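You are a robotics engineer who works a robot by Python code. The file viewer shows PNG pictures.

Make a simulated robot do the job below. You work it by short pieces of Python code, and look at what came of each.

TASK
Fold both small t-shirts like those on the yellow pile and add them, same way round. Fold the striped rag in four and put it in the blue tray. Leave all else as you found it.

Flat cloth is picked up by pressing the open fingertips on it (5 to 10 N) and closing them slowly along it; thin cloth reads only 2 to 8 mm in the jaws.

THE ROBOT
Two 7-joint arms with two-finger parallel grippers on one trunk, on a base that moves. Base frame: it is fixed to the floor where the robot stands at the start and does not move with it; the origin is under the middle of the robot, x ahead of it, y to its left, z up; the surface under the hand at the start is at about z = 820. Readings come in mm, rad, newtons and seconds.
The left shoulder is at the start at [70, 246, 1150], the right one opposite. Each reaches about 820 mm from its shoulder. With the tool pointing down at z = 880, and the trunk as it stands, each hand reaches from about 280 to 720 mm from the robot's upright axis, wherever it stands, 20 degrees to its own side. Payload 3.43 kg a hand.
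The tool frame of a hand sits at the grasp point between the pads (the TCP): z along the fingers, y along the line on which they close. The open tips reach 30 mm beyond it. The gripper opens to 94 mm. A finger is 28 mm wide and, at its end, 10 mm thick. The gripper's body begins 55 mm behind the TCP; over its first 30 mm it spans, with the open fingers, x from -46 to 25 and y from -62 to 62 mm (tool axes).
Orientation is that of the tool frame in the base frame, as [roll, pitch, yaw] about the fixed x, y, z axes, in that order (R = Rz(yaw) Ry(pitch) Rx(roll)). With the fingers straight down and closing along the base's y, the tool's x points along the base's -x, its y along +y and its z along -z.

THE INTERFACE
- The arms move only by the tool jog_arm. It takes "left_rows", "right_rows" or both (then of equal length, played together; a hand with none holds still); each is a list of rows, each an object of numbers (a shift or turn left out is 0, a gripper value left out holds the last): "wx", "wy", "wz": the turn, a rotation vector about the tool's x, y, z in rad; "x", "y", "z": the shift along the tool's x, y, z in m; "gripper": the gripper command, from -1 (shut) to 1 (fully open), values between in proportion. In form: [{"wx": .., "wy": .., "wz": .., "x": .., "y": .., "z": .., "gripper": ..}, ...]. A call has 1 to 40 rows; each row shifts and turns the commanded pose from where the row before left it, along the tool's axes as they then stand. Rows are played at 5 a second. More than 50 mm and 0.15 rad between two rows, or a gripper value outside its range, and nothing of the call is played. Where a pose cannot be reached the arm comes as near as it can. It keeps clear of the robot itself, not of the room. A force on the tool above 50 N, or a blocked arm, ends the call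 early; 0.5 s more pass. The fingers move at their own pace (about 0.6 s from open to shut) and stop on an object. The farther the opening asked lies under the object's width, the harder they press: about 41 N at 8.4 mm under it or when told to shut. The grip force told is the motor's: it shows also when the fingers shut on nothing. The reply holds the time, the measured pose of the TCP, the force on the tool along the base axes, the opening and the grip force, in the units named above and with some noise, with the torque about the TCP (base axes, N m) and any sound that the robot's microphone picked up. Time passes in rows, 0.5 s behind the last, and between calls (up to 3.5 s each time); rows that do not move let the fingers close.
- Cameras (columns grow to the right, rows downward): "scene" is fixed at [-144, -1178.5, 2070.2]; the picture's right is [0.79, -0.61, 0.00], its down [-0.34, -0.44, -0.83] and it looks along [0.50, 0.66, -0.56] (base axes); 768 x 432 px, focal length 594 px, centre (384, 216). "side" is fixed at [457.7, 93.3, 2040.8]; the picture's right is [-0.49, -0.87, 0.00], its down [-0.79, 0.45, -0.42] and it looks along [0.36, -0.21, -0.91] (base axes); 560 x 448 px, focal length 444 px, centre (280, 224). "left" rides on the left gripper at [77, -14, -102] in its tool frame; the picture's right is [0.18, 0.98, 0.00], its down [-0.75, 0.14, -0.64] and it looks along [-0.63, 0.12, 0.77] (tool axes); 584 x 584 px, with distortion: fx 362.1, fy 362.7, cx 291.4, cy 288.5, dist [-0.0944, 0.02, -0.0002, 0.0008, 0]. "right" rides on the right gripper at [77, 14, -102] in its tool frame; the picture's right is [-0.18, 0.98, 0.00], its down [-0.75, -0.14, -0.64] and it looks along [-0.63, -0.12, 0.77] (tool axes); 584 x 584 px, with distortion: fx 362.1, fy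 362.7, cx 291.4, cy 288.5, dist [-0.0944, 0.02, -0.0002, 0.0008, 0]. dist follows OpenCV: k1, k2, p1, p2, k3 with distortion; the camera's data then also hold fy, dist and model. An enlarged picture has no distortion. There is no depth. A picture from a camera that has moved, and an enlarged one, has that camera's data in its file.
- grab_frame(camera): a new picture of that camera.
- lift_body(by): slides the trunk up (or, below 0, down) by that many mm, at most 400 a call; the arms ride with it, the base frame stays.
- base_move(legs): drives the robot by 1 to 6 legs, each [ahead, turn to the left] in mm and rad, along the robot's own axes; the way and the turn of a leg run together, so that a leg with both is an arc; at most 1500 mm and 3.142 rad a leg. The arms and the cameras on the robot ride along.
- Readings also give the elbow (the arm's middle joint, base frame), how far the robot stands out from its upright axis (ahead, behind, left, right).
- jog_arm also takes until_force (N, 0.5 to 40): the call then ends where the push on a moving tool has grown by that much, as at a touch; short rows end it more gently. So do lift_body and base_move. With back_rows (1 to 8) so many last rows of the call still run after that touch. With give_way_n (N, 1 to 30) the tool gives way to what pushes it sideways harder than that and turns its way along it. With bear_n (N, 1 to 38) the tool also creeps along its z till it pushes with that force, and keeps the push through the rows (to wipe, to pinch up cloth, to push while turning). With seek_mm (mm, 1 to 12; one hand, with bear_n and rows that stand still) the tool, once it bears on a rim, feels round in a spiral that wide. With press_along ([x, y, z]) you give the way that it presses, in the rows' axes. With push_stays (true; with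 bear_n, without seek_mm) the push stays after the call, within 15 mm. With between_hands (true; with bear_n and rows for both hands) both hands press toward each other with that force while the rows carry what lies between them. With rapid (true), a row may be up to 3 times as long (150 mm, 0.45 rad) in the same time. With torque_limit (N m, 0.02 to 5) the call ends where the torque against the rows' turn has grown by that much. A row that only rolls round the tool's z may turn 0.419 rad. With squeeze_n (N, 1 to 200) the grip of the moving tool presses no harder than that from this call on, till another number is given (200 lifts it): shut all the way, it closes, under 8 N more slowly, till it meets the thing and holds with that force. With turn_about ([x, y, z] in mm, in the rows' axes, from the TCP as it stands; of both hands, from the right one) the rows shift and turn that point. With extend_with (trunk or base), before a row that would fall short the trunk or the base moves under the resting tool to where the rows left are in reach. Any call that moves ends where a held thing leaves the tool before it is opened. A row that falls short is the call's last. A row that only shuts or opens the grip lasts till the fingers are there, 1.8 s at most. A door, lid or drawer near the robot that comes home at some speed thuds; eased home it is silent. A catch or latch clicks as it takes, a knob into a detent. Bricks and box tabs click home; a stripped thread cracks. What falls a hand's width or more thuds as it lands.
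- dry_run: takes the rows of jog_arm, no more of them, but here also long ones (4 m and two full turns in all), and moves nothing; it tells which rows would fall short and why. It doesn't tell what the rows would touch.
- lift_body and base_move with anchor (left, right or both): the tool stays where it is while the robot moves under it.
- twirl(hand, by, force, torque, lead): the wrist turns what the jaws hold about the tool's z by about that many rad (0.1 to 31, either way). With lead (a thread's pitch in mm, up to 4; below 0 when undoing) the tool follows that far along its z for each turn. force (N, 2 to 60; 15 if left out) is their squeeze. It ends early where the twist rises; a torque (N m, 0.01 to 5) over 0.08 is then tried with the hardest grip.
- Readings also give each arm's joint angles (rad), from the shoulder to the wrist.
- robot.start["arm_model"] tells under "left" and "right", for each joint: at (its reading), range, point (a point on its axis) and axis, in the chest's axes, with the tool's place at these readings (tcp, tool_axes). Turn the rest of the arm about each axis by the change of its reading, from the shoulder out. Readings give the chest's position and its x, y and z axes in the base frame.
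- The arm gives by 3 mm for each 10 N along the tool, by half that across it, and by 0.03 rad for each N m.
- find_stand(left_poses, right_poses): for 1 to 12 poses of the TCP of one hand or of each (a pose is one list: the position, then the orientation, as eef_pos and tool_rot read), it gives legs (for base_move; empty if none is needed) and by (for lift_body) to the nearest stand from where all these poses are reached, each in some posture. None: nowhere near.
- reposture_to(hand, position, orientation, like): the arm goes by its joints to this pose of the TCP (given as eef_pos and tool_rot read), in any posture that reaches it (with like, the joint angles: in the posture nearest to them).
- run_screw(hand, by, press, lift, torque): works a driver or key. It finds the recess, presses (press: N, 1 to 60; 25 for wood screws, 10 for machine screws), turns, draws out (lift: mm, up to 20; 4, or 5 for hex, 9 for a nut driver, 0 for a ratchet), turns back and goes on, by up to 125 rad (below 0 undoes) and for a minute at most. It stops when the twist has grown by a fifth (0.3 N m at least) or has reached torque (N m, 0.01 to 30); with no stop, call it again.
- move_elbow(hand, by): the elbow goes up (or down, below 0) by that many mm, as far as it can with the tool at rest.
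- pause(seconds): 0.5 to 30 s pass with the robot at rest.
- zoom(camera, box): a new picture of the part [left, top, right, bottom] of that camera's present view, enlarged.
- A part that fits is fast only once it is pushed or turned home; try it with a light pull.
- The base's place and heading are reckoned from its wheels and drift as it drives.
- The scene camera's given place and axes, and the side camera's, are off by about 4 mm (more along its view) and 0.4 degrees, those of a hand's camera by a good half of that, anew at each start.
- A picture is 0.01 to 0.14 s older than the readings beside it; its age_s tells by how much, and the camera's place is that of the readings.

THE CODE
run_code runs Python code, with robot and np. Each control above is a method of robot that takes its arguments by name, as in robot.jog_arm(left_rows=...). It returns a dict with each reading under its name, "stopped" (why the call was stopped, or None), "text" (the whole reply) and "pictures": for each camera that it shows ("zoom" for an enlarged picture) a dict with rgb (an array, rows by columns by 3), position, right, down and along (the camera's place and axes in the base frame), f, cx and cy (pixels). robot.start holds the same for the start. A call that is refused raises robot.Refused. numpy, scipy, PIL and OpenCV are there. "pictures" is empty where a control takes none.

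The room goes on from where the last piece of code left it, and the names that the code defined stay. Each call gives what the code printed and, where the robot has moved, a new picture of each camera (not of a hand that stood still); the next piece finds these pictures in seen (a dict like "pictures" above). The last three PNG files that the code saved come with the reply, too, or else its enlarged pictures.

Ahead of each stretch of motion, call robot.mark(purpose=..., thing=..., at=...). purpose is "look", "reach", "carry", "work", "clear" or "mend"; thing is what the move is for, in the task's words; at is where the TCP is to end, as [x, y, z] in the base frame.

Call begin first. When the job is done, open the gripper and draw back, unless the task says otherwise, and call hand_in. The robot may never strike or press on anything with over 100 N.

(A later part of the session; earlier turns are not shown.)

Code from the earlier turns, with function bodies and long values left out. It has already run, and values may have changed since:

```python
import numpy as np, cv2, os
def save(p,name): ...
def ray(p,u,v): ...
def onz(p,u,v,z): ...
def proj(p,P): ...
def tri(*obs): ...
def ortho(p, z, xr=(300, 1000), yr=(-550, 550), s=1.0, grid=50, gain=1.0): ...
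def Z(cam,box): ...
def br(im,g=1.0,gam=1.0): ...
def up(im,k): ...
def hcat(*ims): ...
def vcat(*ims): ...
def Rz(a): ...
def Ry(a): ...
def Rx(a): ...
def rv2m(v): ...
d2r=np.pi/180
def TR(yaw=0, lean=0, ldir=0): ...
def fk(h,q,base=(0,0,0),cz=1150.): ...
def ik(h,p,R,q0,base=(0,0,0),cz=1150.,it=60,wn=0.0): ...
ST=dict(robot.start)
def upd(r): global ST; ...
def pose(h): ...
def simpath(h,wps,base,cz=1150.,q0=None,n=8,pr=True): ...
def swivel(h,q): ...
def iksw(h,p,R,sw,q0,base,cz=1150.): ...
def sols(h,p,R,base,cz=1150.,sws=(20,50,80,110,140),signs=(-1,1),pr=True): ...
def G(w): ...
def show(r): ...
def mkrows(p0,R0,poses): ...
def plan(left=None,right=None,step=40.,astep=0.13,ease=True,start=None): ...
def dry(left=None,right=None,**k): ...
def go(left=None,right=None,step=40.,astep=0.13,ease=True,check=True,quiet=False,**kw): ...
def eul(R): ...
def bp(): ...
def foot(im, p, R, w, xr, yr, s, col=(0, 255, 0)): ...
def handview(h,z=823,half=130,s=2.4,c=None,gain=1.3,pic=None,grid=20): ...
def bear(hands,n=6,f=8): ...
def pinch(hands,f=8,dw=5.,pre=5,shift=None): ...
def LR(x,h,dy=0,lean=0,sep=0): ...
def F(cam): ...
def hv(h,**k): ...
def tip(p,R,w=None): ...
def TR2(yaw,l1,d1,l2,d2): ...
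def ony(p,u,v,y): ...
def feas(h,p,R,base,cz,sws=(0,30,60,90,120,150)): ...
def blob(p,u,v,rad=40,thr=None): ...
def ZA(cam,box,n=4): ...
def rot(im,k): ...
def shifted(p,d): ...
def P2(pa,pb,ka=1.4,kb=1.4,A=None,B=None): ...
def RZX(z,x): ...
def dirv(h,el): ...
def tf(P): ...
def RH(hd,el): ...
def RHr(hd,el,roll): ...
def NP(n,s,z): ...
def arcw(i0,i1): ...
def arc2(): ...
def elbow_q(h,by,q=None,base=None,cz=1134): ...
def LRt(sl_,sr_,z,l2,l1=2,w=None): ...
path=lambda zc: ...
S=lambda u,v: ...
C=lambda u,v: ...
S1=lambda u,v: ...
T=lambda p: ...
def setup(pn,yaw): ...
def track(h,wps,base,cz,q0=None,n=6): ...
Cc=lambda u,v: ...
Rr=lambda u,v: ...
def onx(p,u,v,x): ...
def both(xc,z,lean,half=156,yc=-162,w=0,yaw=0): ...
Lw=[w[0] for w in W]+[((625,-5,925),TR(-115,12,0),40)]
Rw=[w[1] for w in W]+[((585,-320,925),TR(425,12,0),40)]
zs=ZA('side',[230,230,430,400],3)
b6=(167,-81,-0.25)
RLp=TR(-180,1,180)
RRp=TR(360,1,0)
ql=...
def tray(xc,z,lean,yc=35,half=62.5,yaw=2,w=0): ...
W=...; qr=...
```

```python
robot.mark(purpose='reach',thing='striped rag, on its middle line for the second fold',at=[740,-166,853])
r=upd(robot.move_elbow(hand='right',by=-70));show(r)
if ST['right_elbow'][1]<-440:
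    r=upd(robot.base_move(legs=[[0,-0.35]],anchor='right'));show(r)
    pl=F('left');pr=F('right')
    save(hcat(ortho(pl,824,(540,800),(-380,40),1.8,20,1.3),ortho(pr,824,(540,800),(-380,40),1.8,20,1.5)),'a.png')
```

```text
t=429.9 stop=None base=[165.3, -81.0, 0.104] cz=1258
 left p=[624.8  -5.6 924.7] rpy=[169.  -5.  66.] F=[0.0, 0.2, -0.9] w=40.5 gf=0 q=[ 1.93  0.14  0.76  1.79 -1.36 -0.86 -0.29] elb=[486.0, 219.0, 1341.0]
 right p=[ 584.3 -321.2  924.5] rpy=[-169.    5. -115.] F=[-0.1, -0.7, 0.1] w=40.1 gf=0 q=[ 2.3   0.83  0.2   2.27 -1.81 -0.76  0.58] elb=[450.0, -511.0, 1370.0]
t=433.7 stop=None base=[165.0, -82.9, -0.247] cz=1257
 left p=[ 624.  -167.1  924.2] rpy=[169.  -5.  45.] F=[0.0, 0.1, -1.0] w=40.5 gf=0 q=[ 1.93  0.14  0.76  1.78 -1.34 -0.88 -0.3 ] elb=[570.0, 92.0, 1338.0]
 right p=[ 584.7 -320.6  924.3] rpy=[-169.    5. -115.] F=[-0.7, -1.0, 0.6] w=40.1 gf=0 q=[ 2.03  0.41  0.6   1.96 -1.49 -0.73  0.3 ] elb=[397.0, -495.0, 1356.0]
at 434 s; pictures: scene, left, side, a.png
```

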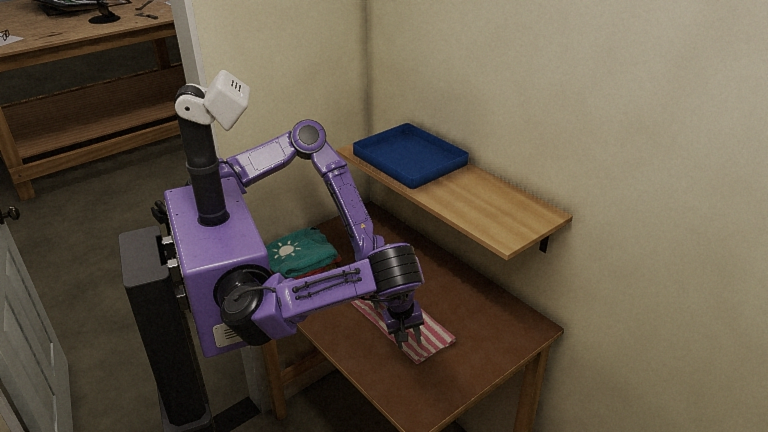

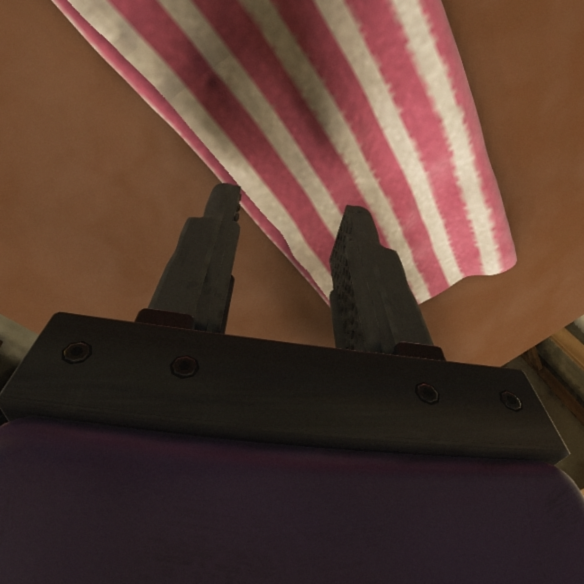

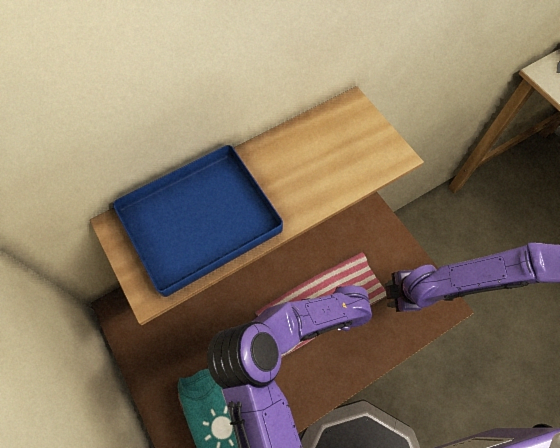

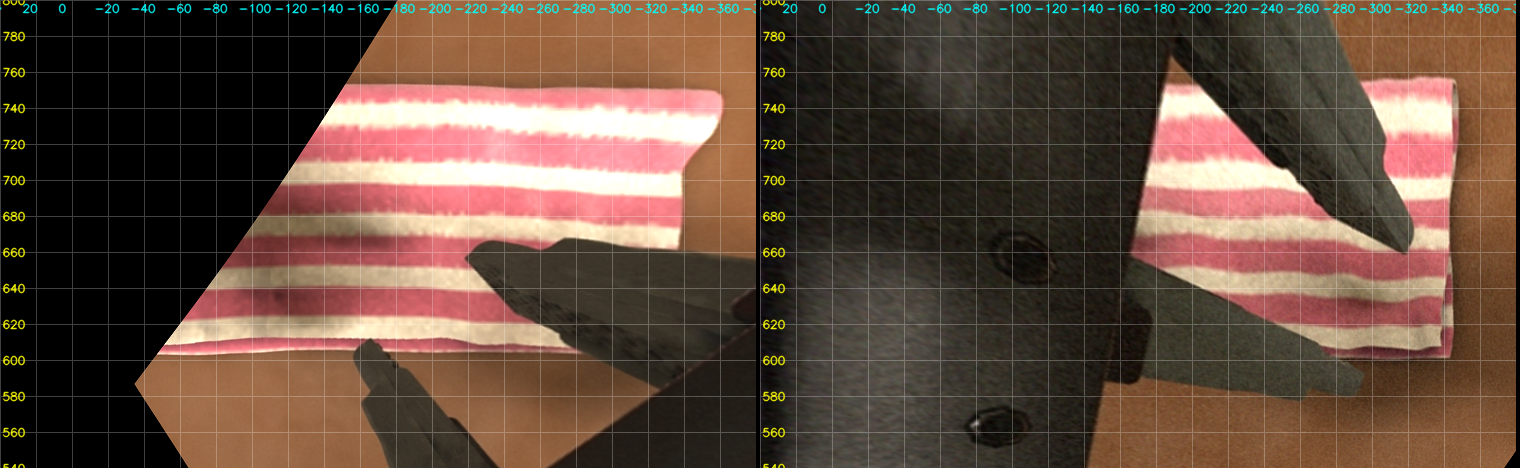

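```python
Lw=[((700,-160,915),TR(-158,4,0),46),((739,-167,888),RLp,46),((739,-167,866),RLp,46)]
Rw=[((590,-265,920),TR(395,5,0),46),((616,-167,888),RRp,46),((616,-167,866),RRp,46)]
r=go(left=Lw,right=Rw,step=[35,30,14],astep=0.13)
save(hcat(hv('left',z=823,gain=1.3),hv('right',z=823,gain=1.6)),'a.png')
zs=ZA('side',[230,230,430,400],3);save(ortho(zs,824,(520,820),(-400,80),2.2,20,1.3),'b.png')
```

```text
dry(12 rows): every row is in reach
t=436.6 stop=None base=[165.0, -82.9, -0.247] cz=1258
 left p=[ 739.  -166.8  866.2] rpy=[180.   1.  -0.] F=[0.2, 0.6, -0.8] w=44.5 gf=0 q=[ 1.49  0.11  0.99  0.98 -0.92 -1.24 -1.75] elb=[576.0, 76.0, 1218.0]
 right p=[ 615.9 -166.2  866.2] rpy=[-180.    1. -180.] F=[-0.2, -0.9, 0.2] w=45.0 gf=0 q=[ 1.79 -0.15  0.67  1.43 -0.87 -0.84  1.23] elb=[463.0, -348.0, 1296.0]
left joints allow a turn about the tool's z of: [1.222, -5.411]
right joints allow a turn about the tool's z of: [1.745, -4.363]
at 437 s; pictures: scene, right, left, side, a.png, b.png
```

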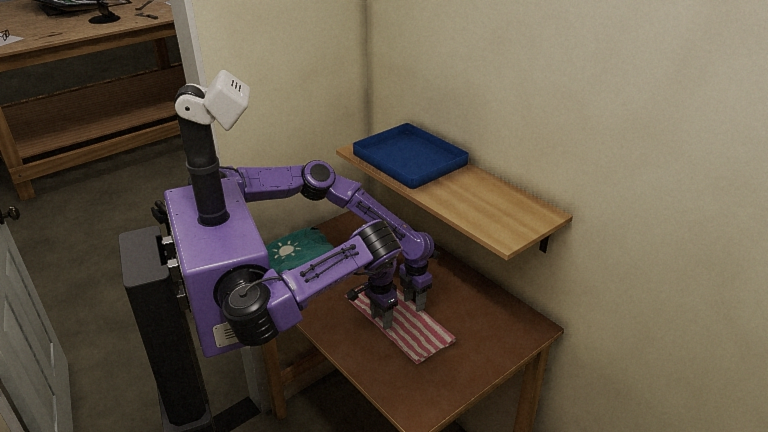

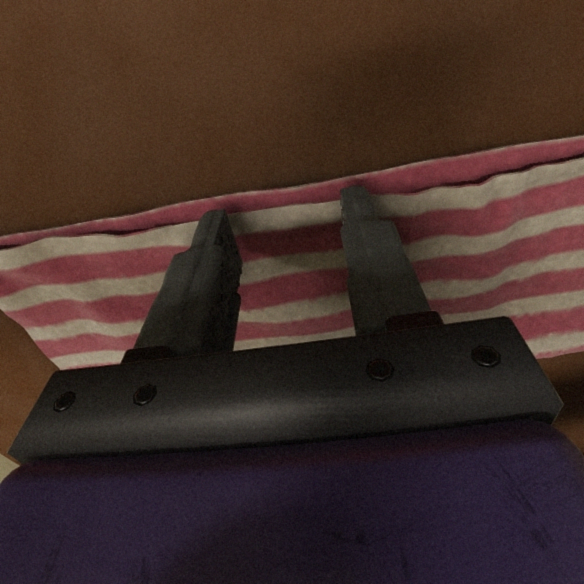

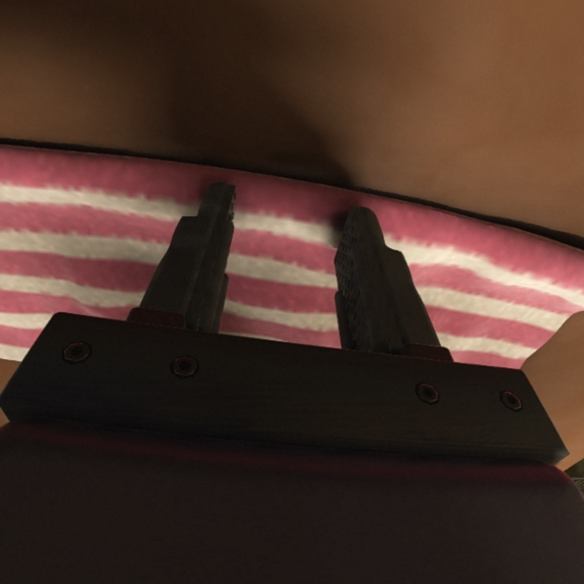

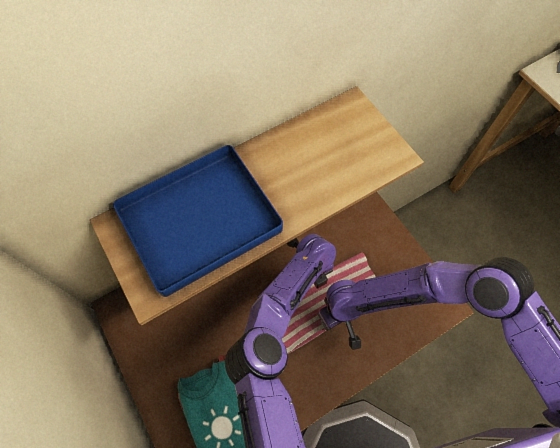

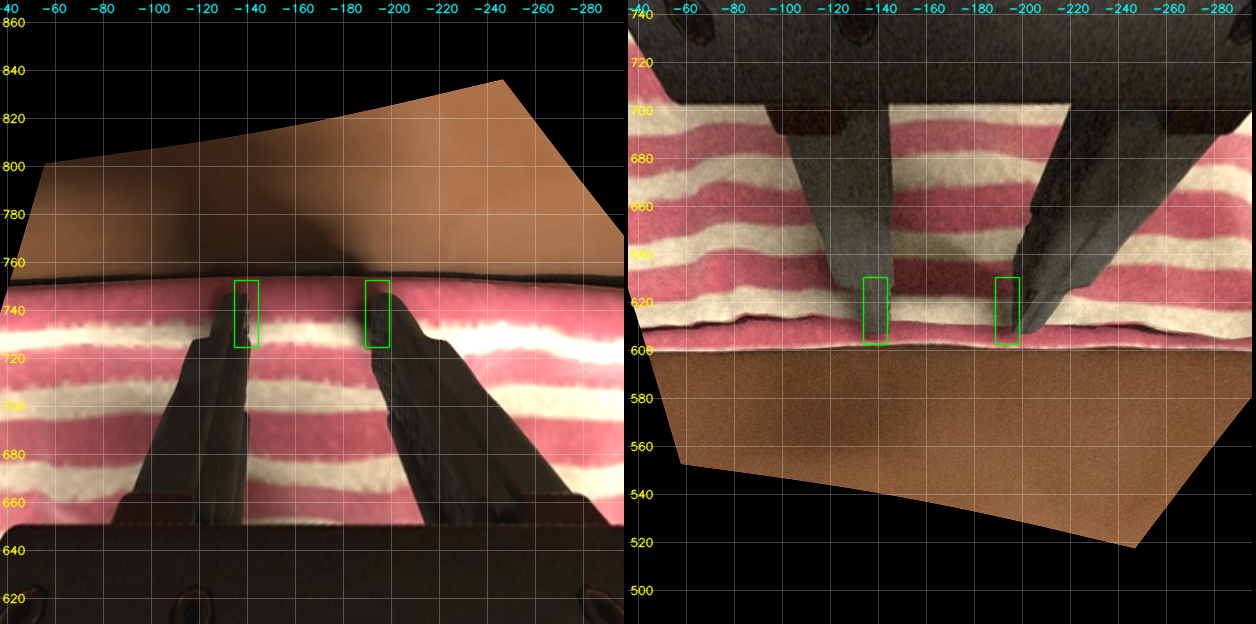

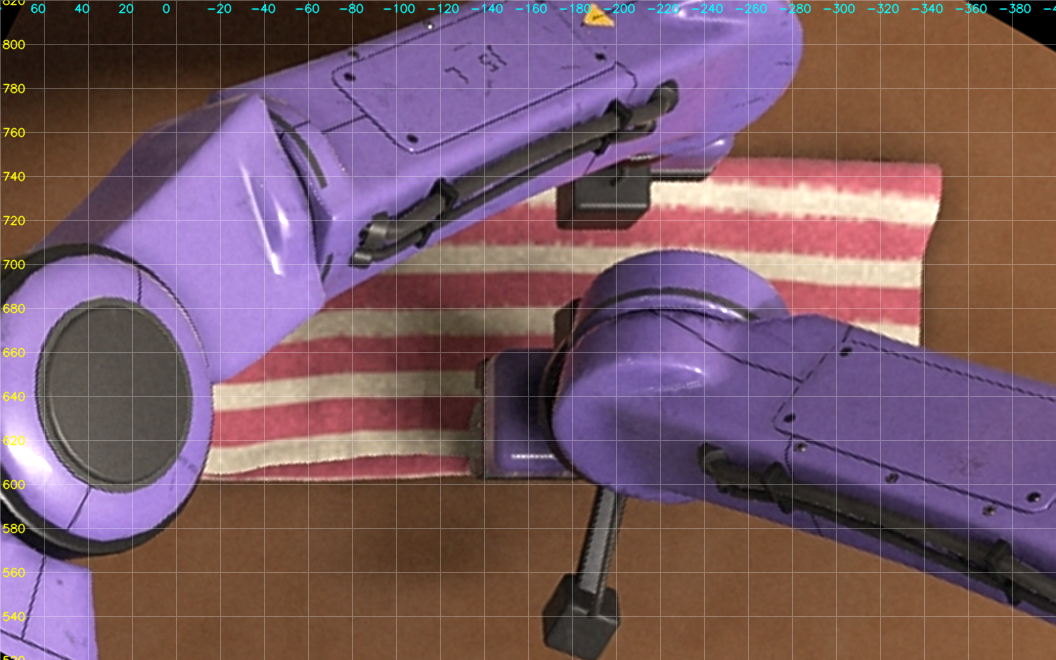

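```python
ok=dry(left=[((734,-167,857),RLp,46)],right=[((616,-167,857),RRp,46)])
r=go(left=[((734 if ok else 738,-167,857),RLp,46)],right=[((616,-167,857),RRp,46)],quiet=True)
r=pinch(['left','right'],pre=5,dw=5,f=8)
save(hcat(br(ZA('left',[180,110,420,330],2),1.6,.8),br(ZA('right',[160,110,400,330],3),2.0,.8)),'a.png')
zs=ZA('side',[230,230,430,400],3);save(ortho(zs,824,(520,820),(-400,80),2.2,20,1.3),'b.png')
save(br(ZA('scene',[340,270,470,370],3),1.6,.8),'c.png')
```

```text
dry(1 rows): every row is in reach
dry(1 rows): every row is in reach
t=446.7 stop=None base=[165.0, -82.9, -0.247] cz=1258
 left p=[ 734.  -167.1  852.5] rpy=[-180.    1.    0.] F=[-0.7, 0.9, 9.9] w=7.0 gf=13 q=[ 1.45  0.1   0.99  0.96 -0.96 -1.22 -1.74] elb=[574.0, 73.0, 1208.0]
 right p=[ 615.5 -167.1  852.2] rpy=[180.   1. 180.] F=[0.7, -0.8, 5.4] w=2.7 gf=41 q=[ 1.75 -0.16  0.65  1.38 -0.87 -0.82  1.2 ] elb=[464.0, -345.0, 1284.0]
left joints allow a turn about the tool's z of: [1.222, -5.411]
right joints allow a turn about the tool's z of: [1.571, -4.363]
at 447 s; pictures: scene, right, left, side, a.png, b.png, c.png
```

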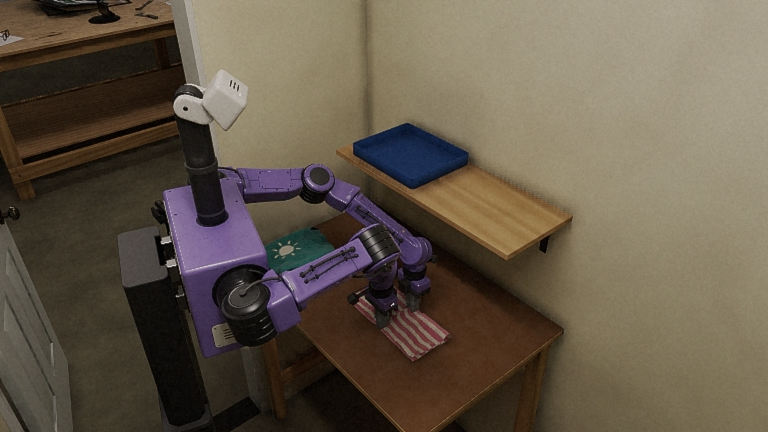

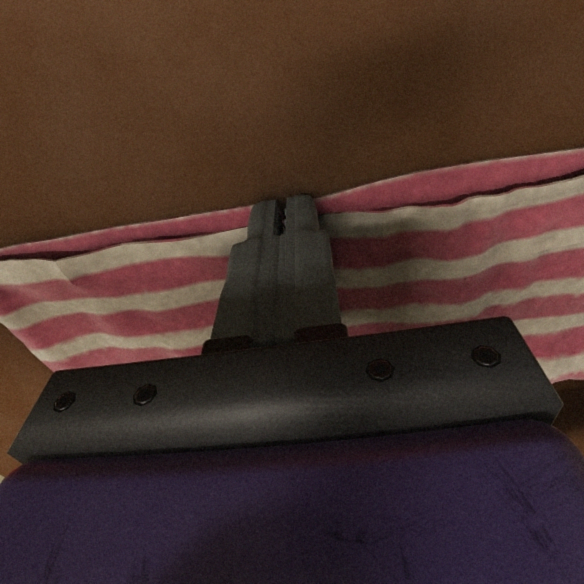

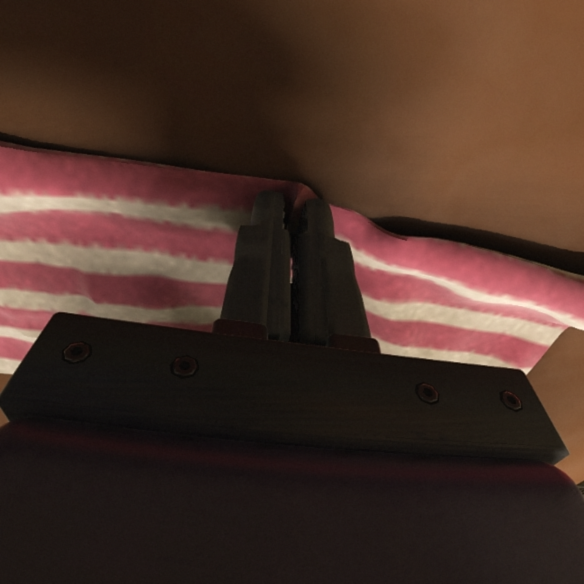

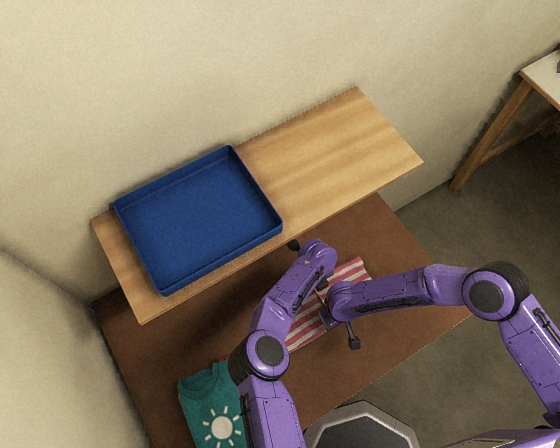

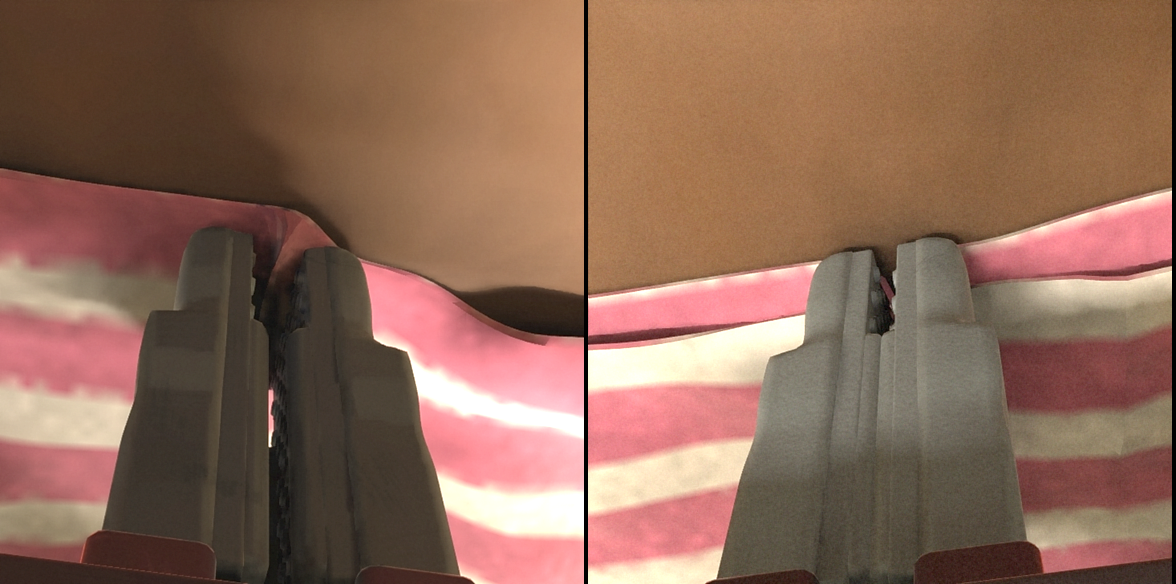

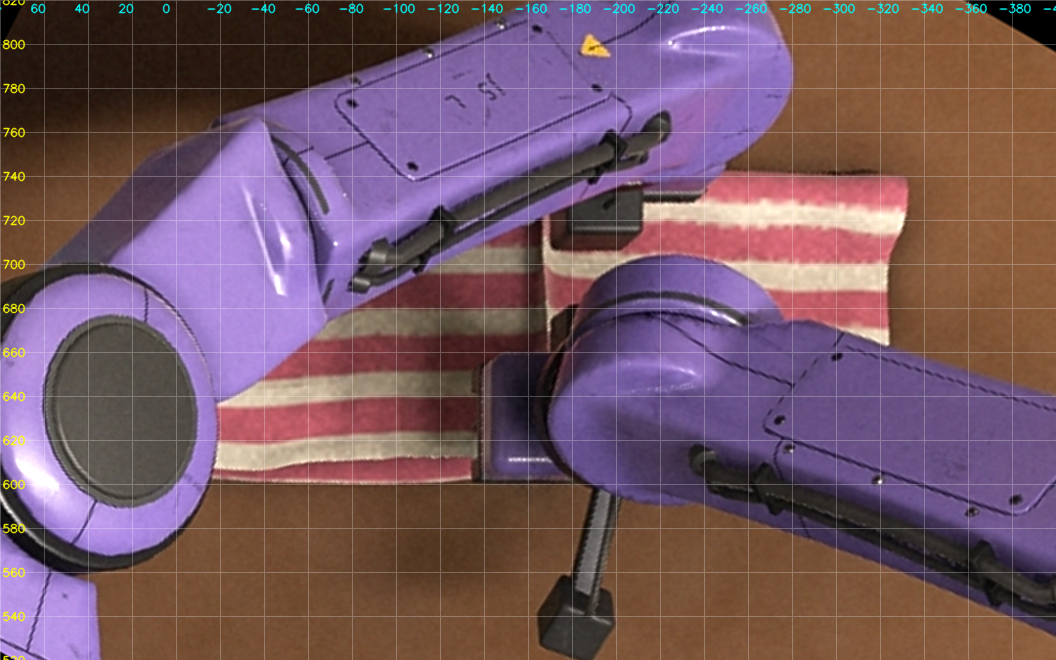

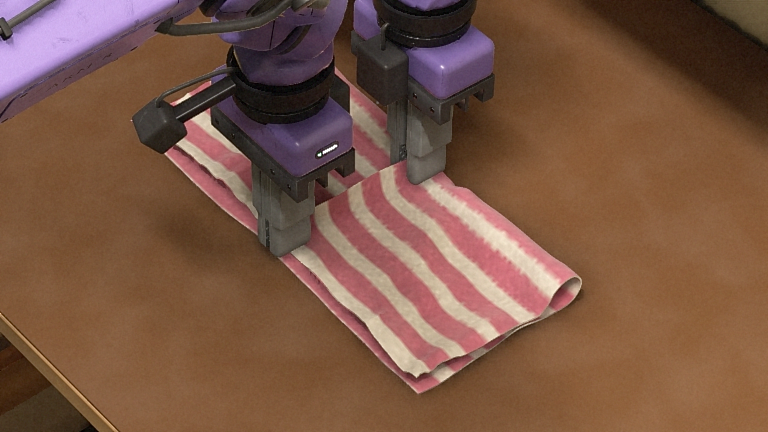

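```python
def pair(cx,cy,z,phi,lean,ldir,w=0,half=59.3,sp=1.5):
    d=np.array([np.cos(phi*d2r),np.sin(phi*d2r),0])*half;c0=np.array([cx,cy,z],float)
    ax=lambda l,h:rv2m(np.array([np.sin(h*d2r),-np.cos(h*d2r),0])*l*d2r)
    L=ax(lean,ldir)@TR(-180+phi,sp,phi+180);R=ax(lean,ldir)@TR(360+phi,sp,phi)
    return tip(c0+d,L,w),tip(c0-d,R,w)
robot.mark(purpose='work',thing='striped rag: second fold, lifting it by its middle',at=[580,-165,1090])
W=[pair(674.5,-167,850,0,2,0),pair(674,-167,900,0,8,0),pair(668,-167,945,0,12,0),pair(632,-167,990,0,12,0),pair(585,-163,1055,8,12,-3)]
r=go(left=[w[0] for w in W],right=[w[1] for w in W],step=16,astep=0.08)
save(hcat(br(Z('left',[160,20,440,300]),1.6,.8),br(Z('right',[140,20,420,300]),2.0,.8)),'a.png')
save(br(Z('scene',[320,230,450,350]),1.6,.8),'c.png')
```

```text
dry(18 rows): every row is in reach
t=450.8 stop=None base=[165.0, -82.9, -0.247] cz=1258
 left p=[ 639.  -154.2 1079.7] rpy=[178. -10.   8.] F=[-1.9, -0.1, -1.0] w=6.1 gf=9 q=[ 2.15  0.34  0.99  1.84 -0.92 -1.29 -1.08] elb=[549.0, 152.0, 1400.0]
 right p=[ 519.5 -171.2 1080.5] rpy=[-177.   13. -171.] F=[2.1, -0.4, 0.0] w=2.7 gf=40 q=[ 2.56  0.08  0.88  2.18 -0.86 -0.81  1.42] elb=[343.0, -381.0, 1491.0]
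left joints allow a turn about the tool's z of: [2.094, -3.84]
right joints allow a turn about the tool's z of: [2.443, -2.967]
at 451 s; pictures: scene, right, left, side, a.png, c.png
```

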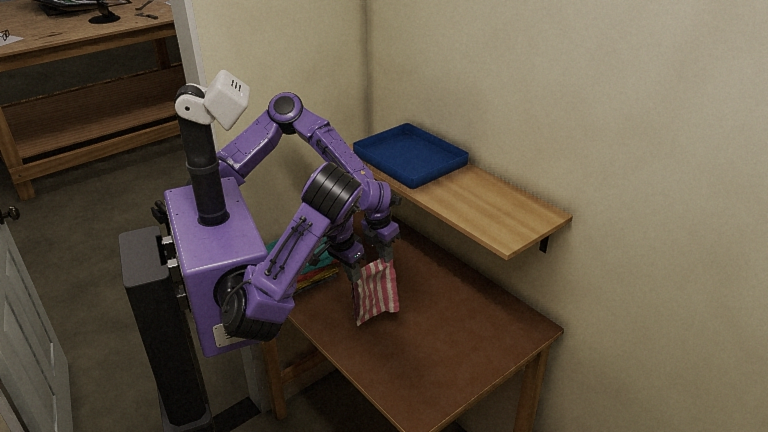

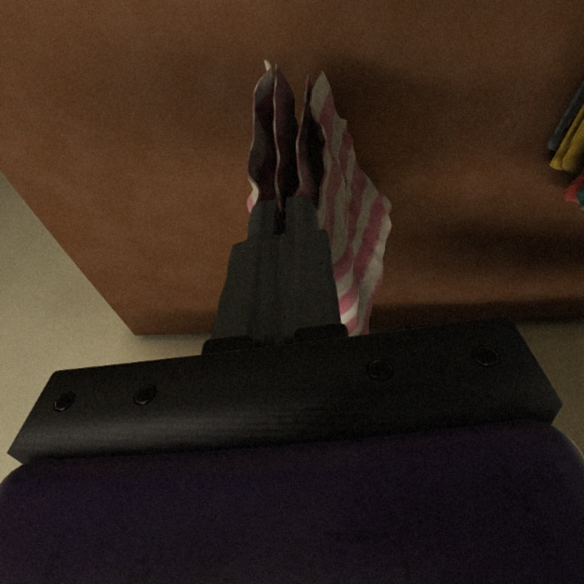

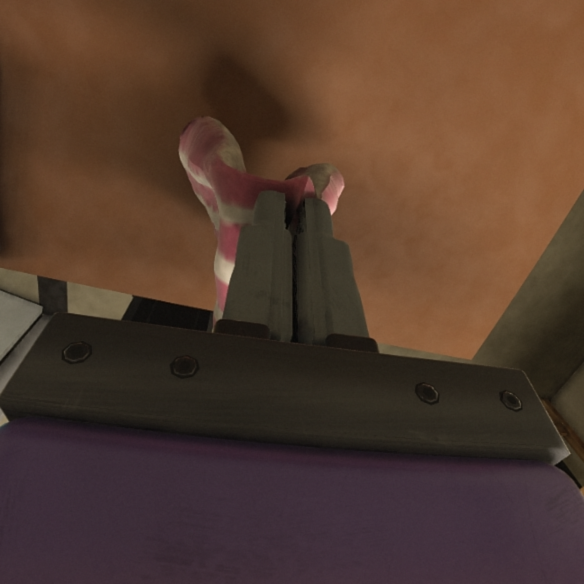

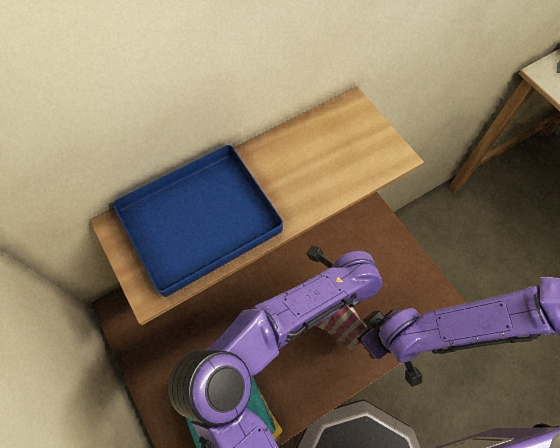

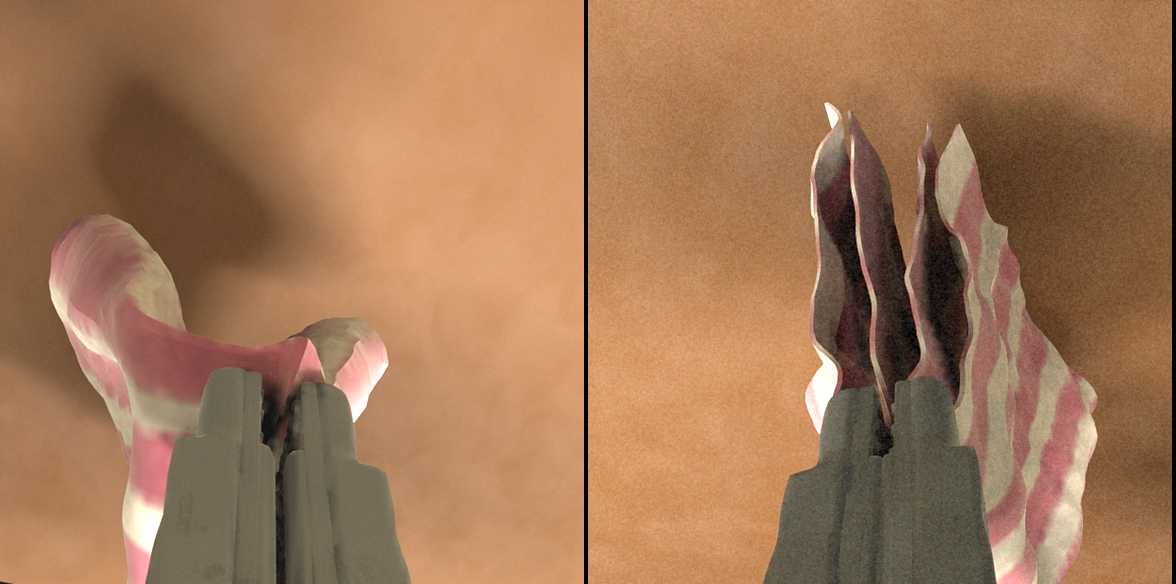

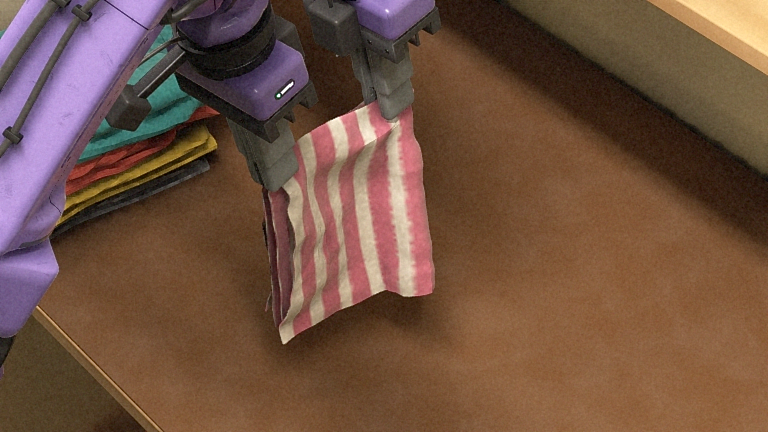

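```python
robot.mark(purpose='carry',thing='folded striped rag, to the blue tray',at=[812,38,1250])
h2=58.6
W=[pair(578,-160,1130,22,13,-8,half=h2),pair(575,-155,1215,37,15,-13,half=h2),pair(575,-150,1300,52,18,-19,half=h2),pair(580,-146,1380,67,24,-23,half=h2)]
Lw=[w[0] for w in W];Rw=[w[1] for w in W]
ql=simpath('left',[w[:2] for w in Lw],bp(),1258);qr=simpath('right',[w[:2] for w in Rw],bp(),1258)
r=go(left=Lw,right=Rw,step=24,astep=0.08)
for h in ('left','right'):
    e=np.array(ST[h+'_elbow']);d=e[:2]-np.array(bp()[:2]);print(h,np.hypot(*d),np.degrees(np.arctan2(d[1],d[0])))
print(ST['stands out'])
save(br(Z('scene',[300,100,480,300]),1.6,.8),'c.png')
```

```text
left [ 626.4 -136.8 1159.4] q [ 2.36  0.43  1.01  1.92 -0.75 -1.37 -0.88] err 0/0.00 worst 0 elbow [ 514.  184. 1442.] wrist [ 589. -129. 1345.]
left [ 614.8 -117.5 1244.1] q [ 2.58  0.5   1.01  1.93 -0.54 -1.48 -0.68] err 0/0.00 worst 0 elbow [ 472.  214. 1474.] wrist [ 571. -103. 1428.]
left [ 602.8 -100.2 1328.6] q [ 2.77  0.54  1.01  1.87 -0.36 -1.6  -0.48] err 0/0.00 worst 0 elbow [ 430.  236. 1496.] wrist [ 550.  -77. 1510.]
left [ 592.   -86.6 1407.4] q [ 2.94  0.55  0.98  1.78 -0.24 -1.67 -0.27] err 0/0.00 worst 0 elbow [ 390.  248. 1510.] wrist [ 523.  -52. 1581.]
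right [ 516.3 -181.3 1159.1] q [ 2.62  0.27  1.    2.16 -0.68 -1.1   1.14] err 0/0.00 worst 0 elbow [ 310. -429. 1498.] wrist [ 469. -177. 1343.]
right [ 520.  -189.  1243.8] q [ 2.67  0.38  1.13  2.06 -0.49 -1.4   0.87] err 0/0.00 worst 0 elbow [ 285. -452. 1501.] wrist [ 468. -181. 1426.]
right [ 529.7 -193.8 1328.4] q [ 2.7   0.39  1.23  1.86 -0.34 -1.68  0.63] err 0/0.00 worst 0 elbow [ 275. -451. 1506.] wrist [ 471. -179. 1509.]
right [ 545.6 -195.9 1407.4] q [ 2.72  0.33  1.3   1.63 -0.28 -1.92  0.39] err 0/0.00 worst 0 elbow [ 275. -434. 1513.] wrist [ 472. -170. 1581.]
dry(16 rows): every row is in reach
t=455.4 stop=None base=[165.0, -82.9, -0.247] cz=1257
 left p=[ 590.8  -85.1 1407.2] rpy=[156.   1.  66.] F=[0.1, -1.6, -1.2] w=2.1 gf=40 q=[ 2.71  0.65  1.27  1.79 -0.35 -1.86 -0.05] elb=[441.0, 261.0, 1479.0]
 right p=[ 546.7 -196.8 1408. ] rpy=[-156.    1. -112.] F=[0.5, 1.7, 0.3] w=2.7 gf=41 q=[ 2.72  0.34  1.31  1.63 -0.27 -1.94  0.39] elb=[277.0, -433.0, 1512.0]
left joints allow a turn about the tool's z of: [3.84, -3.142]
right joints allow a turn about the tool's z of: [2.793, -4.189]
left 440.95715211344515 51.250904965040185
right 367.5785766336227 -72.26007902255725
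[440.0, 270.0, 470.0, 380.0]
at 455 s; pictures: scene, right, left, side, c.png
```

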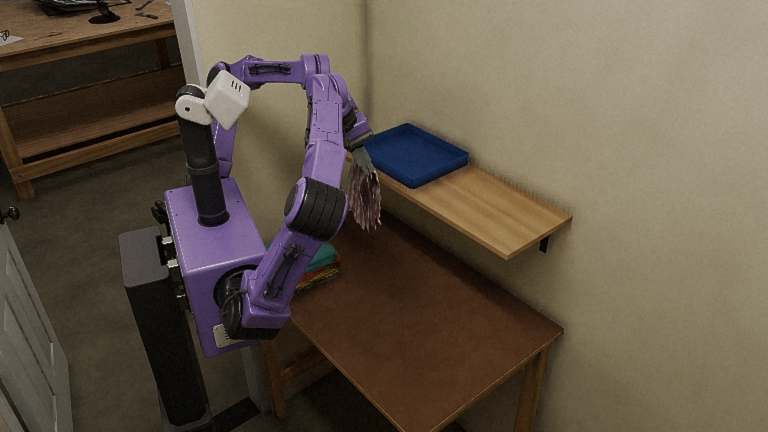

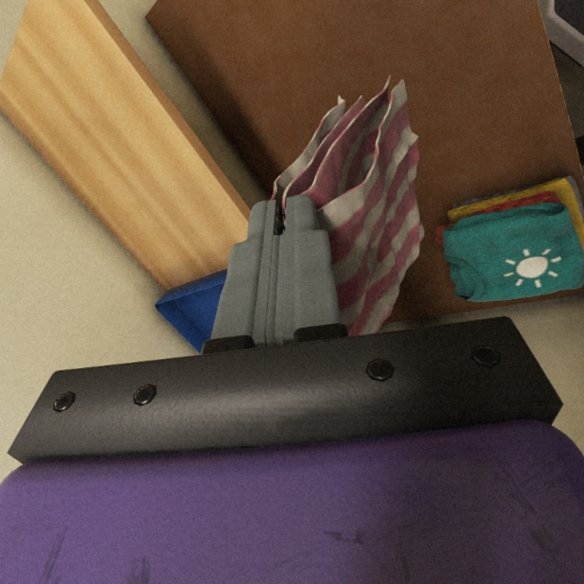

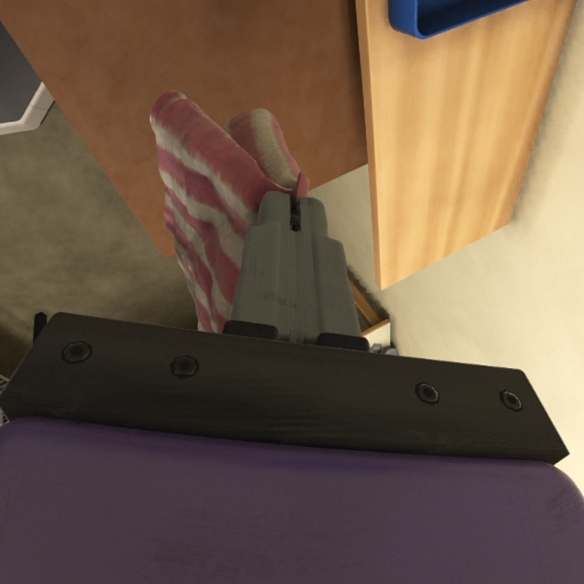

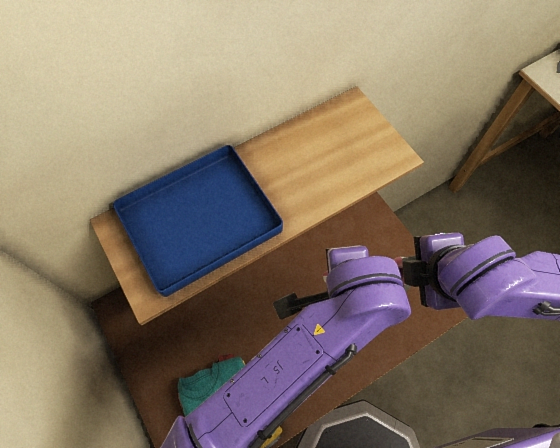

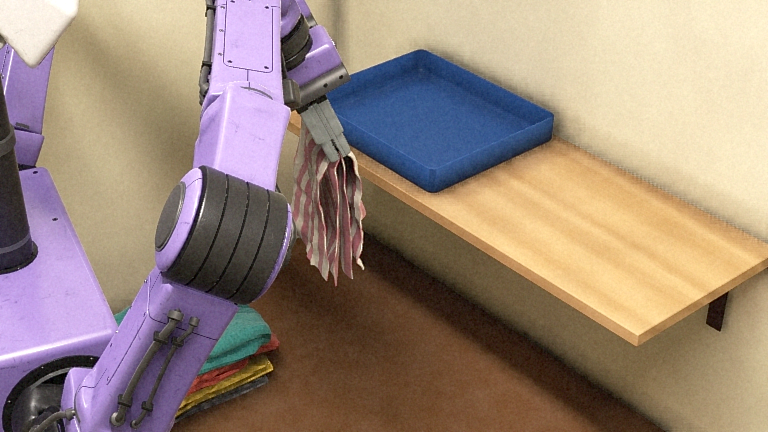

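```python
save(hcat(br(ZA('left',[230,130,360,260],2),1.6,.8),br(ZA('right',[220,140,350,270],3),2.0,.8)),'a.png')
save(br(ZA('scene',[335,135,400,235],3),1.8,.8),'b.png')
r=upd(robot.pause(seconds=0.5));show(r)
```

```text
t=456.5 stop=None base=[165.0, -82.9, -0.247] cz=1257
 left p=[ 590.9  -85.4 1406.9] rpy=[156.   1.  66.] F=[-0.1, -0.9, -1.0] w=2.1 gf=41 q=[ 2.71  0.65  1.27  1.79 -0.35 -1.86 -0.05] elb=[441.0, 260.0, 1479.0]
 right p=[ 546.9 -196.9 1407.8] rpy=[-156.    1. -112.] F=[0.3, 1.3, 0.4] w=2.7 gf=41 q=[ 2.72  0.34  1.31  1.63 -0.27 -1.94  0.39] elb=[277.0, -434.0, 1512.0]
at 456 s; pictures: scene, side, a.png, b.png
```

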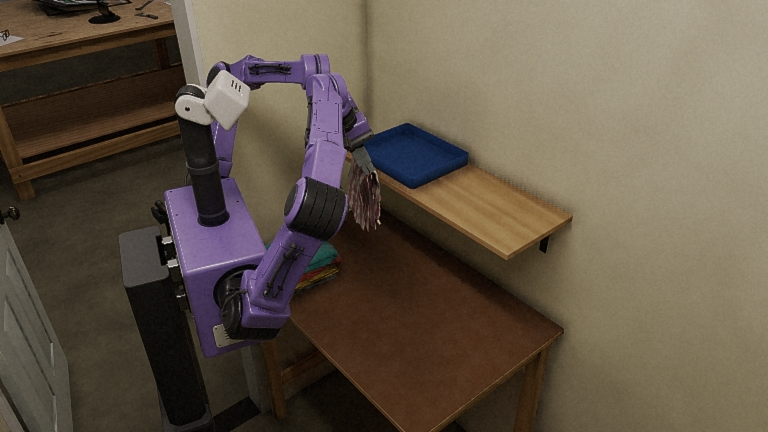

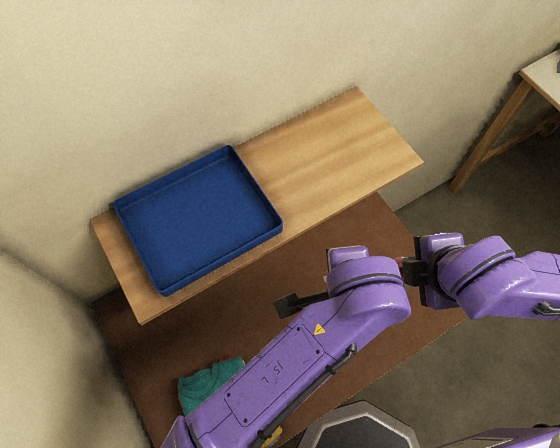

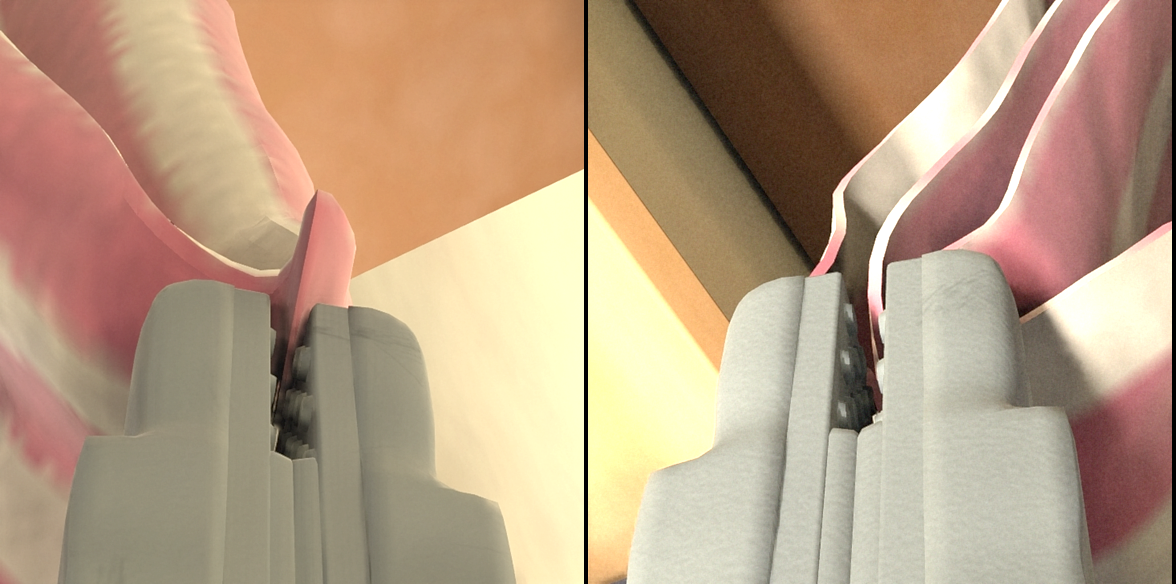

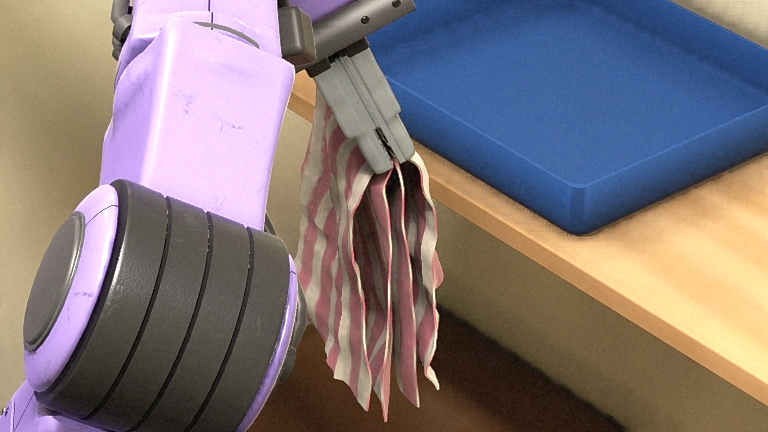

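```python
r=upd(robot.base_move(legs=[[0,0.39]]));show(r)
pl=F('left');pr=F('right');ps=F('side')
save(hcat(ortho(pl,1227,(720,1040),(-150,230),1.6,20,1.3),ortho(pr,1227,(720,1040),(-150,230),1.6,20,1.5)),'a.png')
zs=ZA('side',[100,130,300,310],3);save(hcat(ortho(zs,1227,(720,1040),(-150,230),1.6,20,1.6),ortho(zs,1191,(720,1040),(-150,230),1.6,20,1.6)),'b.png')
```

```text
t=458.6 stop=None base=[165.1, -81.9, 0.146] cz=1257
 left p=[ 559.7   79.4 1406.9] rpy=[156.   2.  89.] F=[0.2, -0.1, -0.2] w=2.1 gf=41 q=[ 2.71  0.64  1.27  1.79 -0.35 -1.86 -0.05] elb=[287.0, 339.0, 1479.0]
 right p=[ 561.9  -40.6 1407.6] rpy=[-156.    1.  -90.] F=[-0.2, 1.1, 0.3] w=2.7 gf=41 q=[ 2.72  0.34  1.31  1.63 -0.27 -1.93  0.39] elb=[405.0, -364.0, 1512.0]
at 459 s; pictures: scene, right, left, side, a.png, b.png
```

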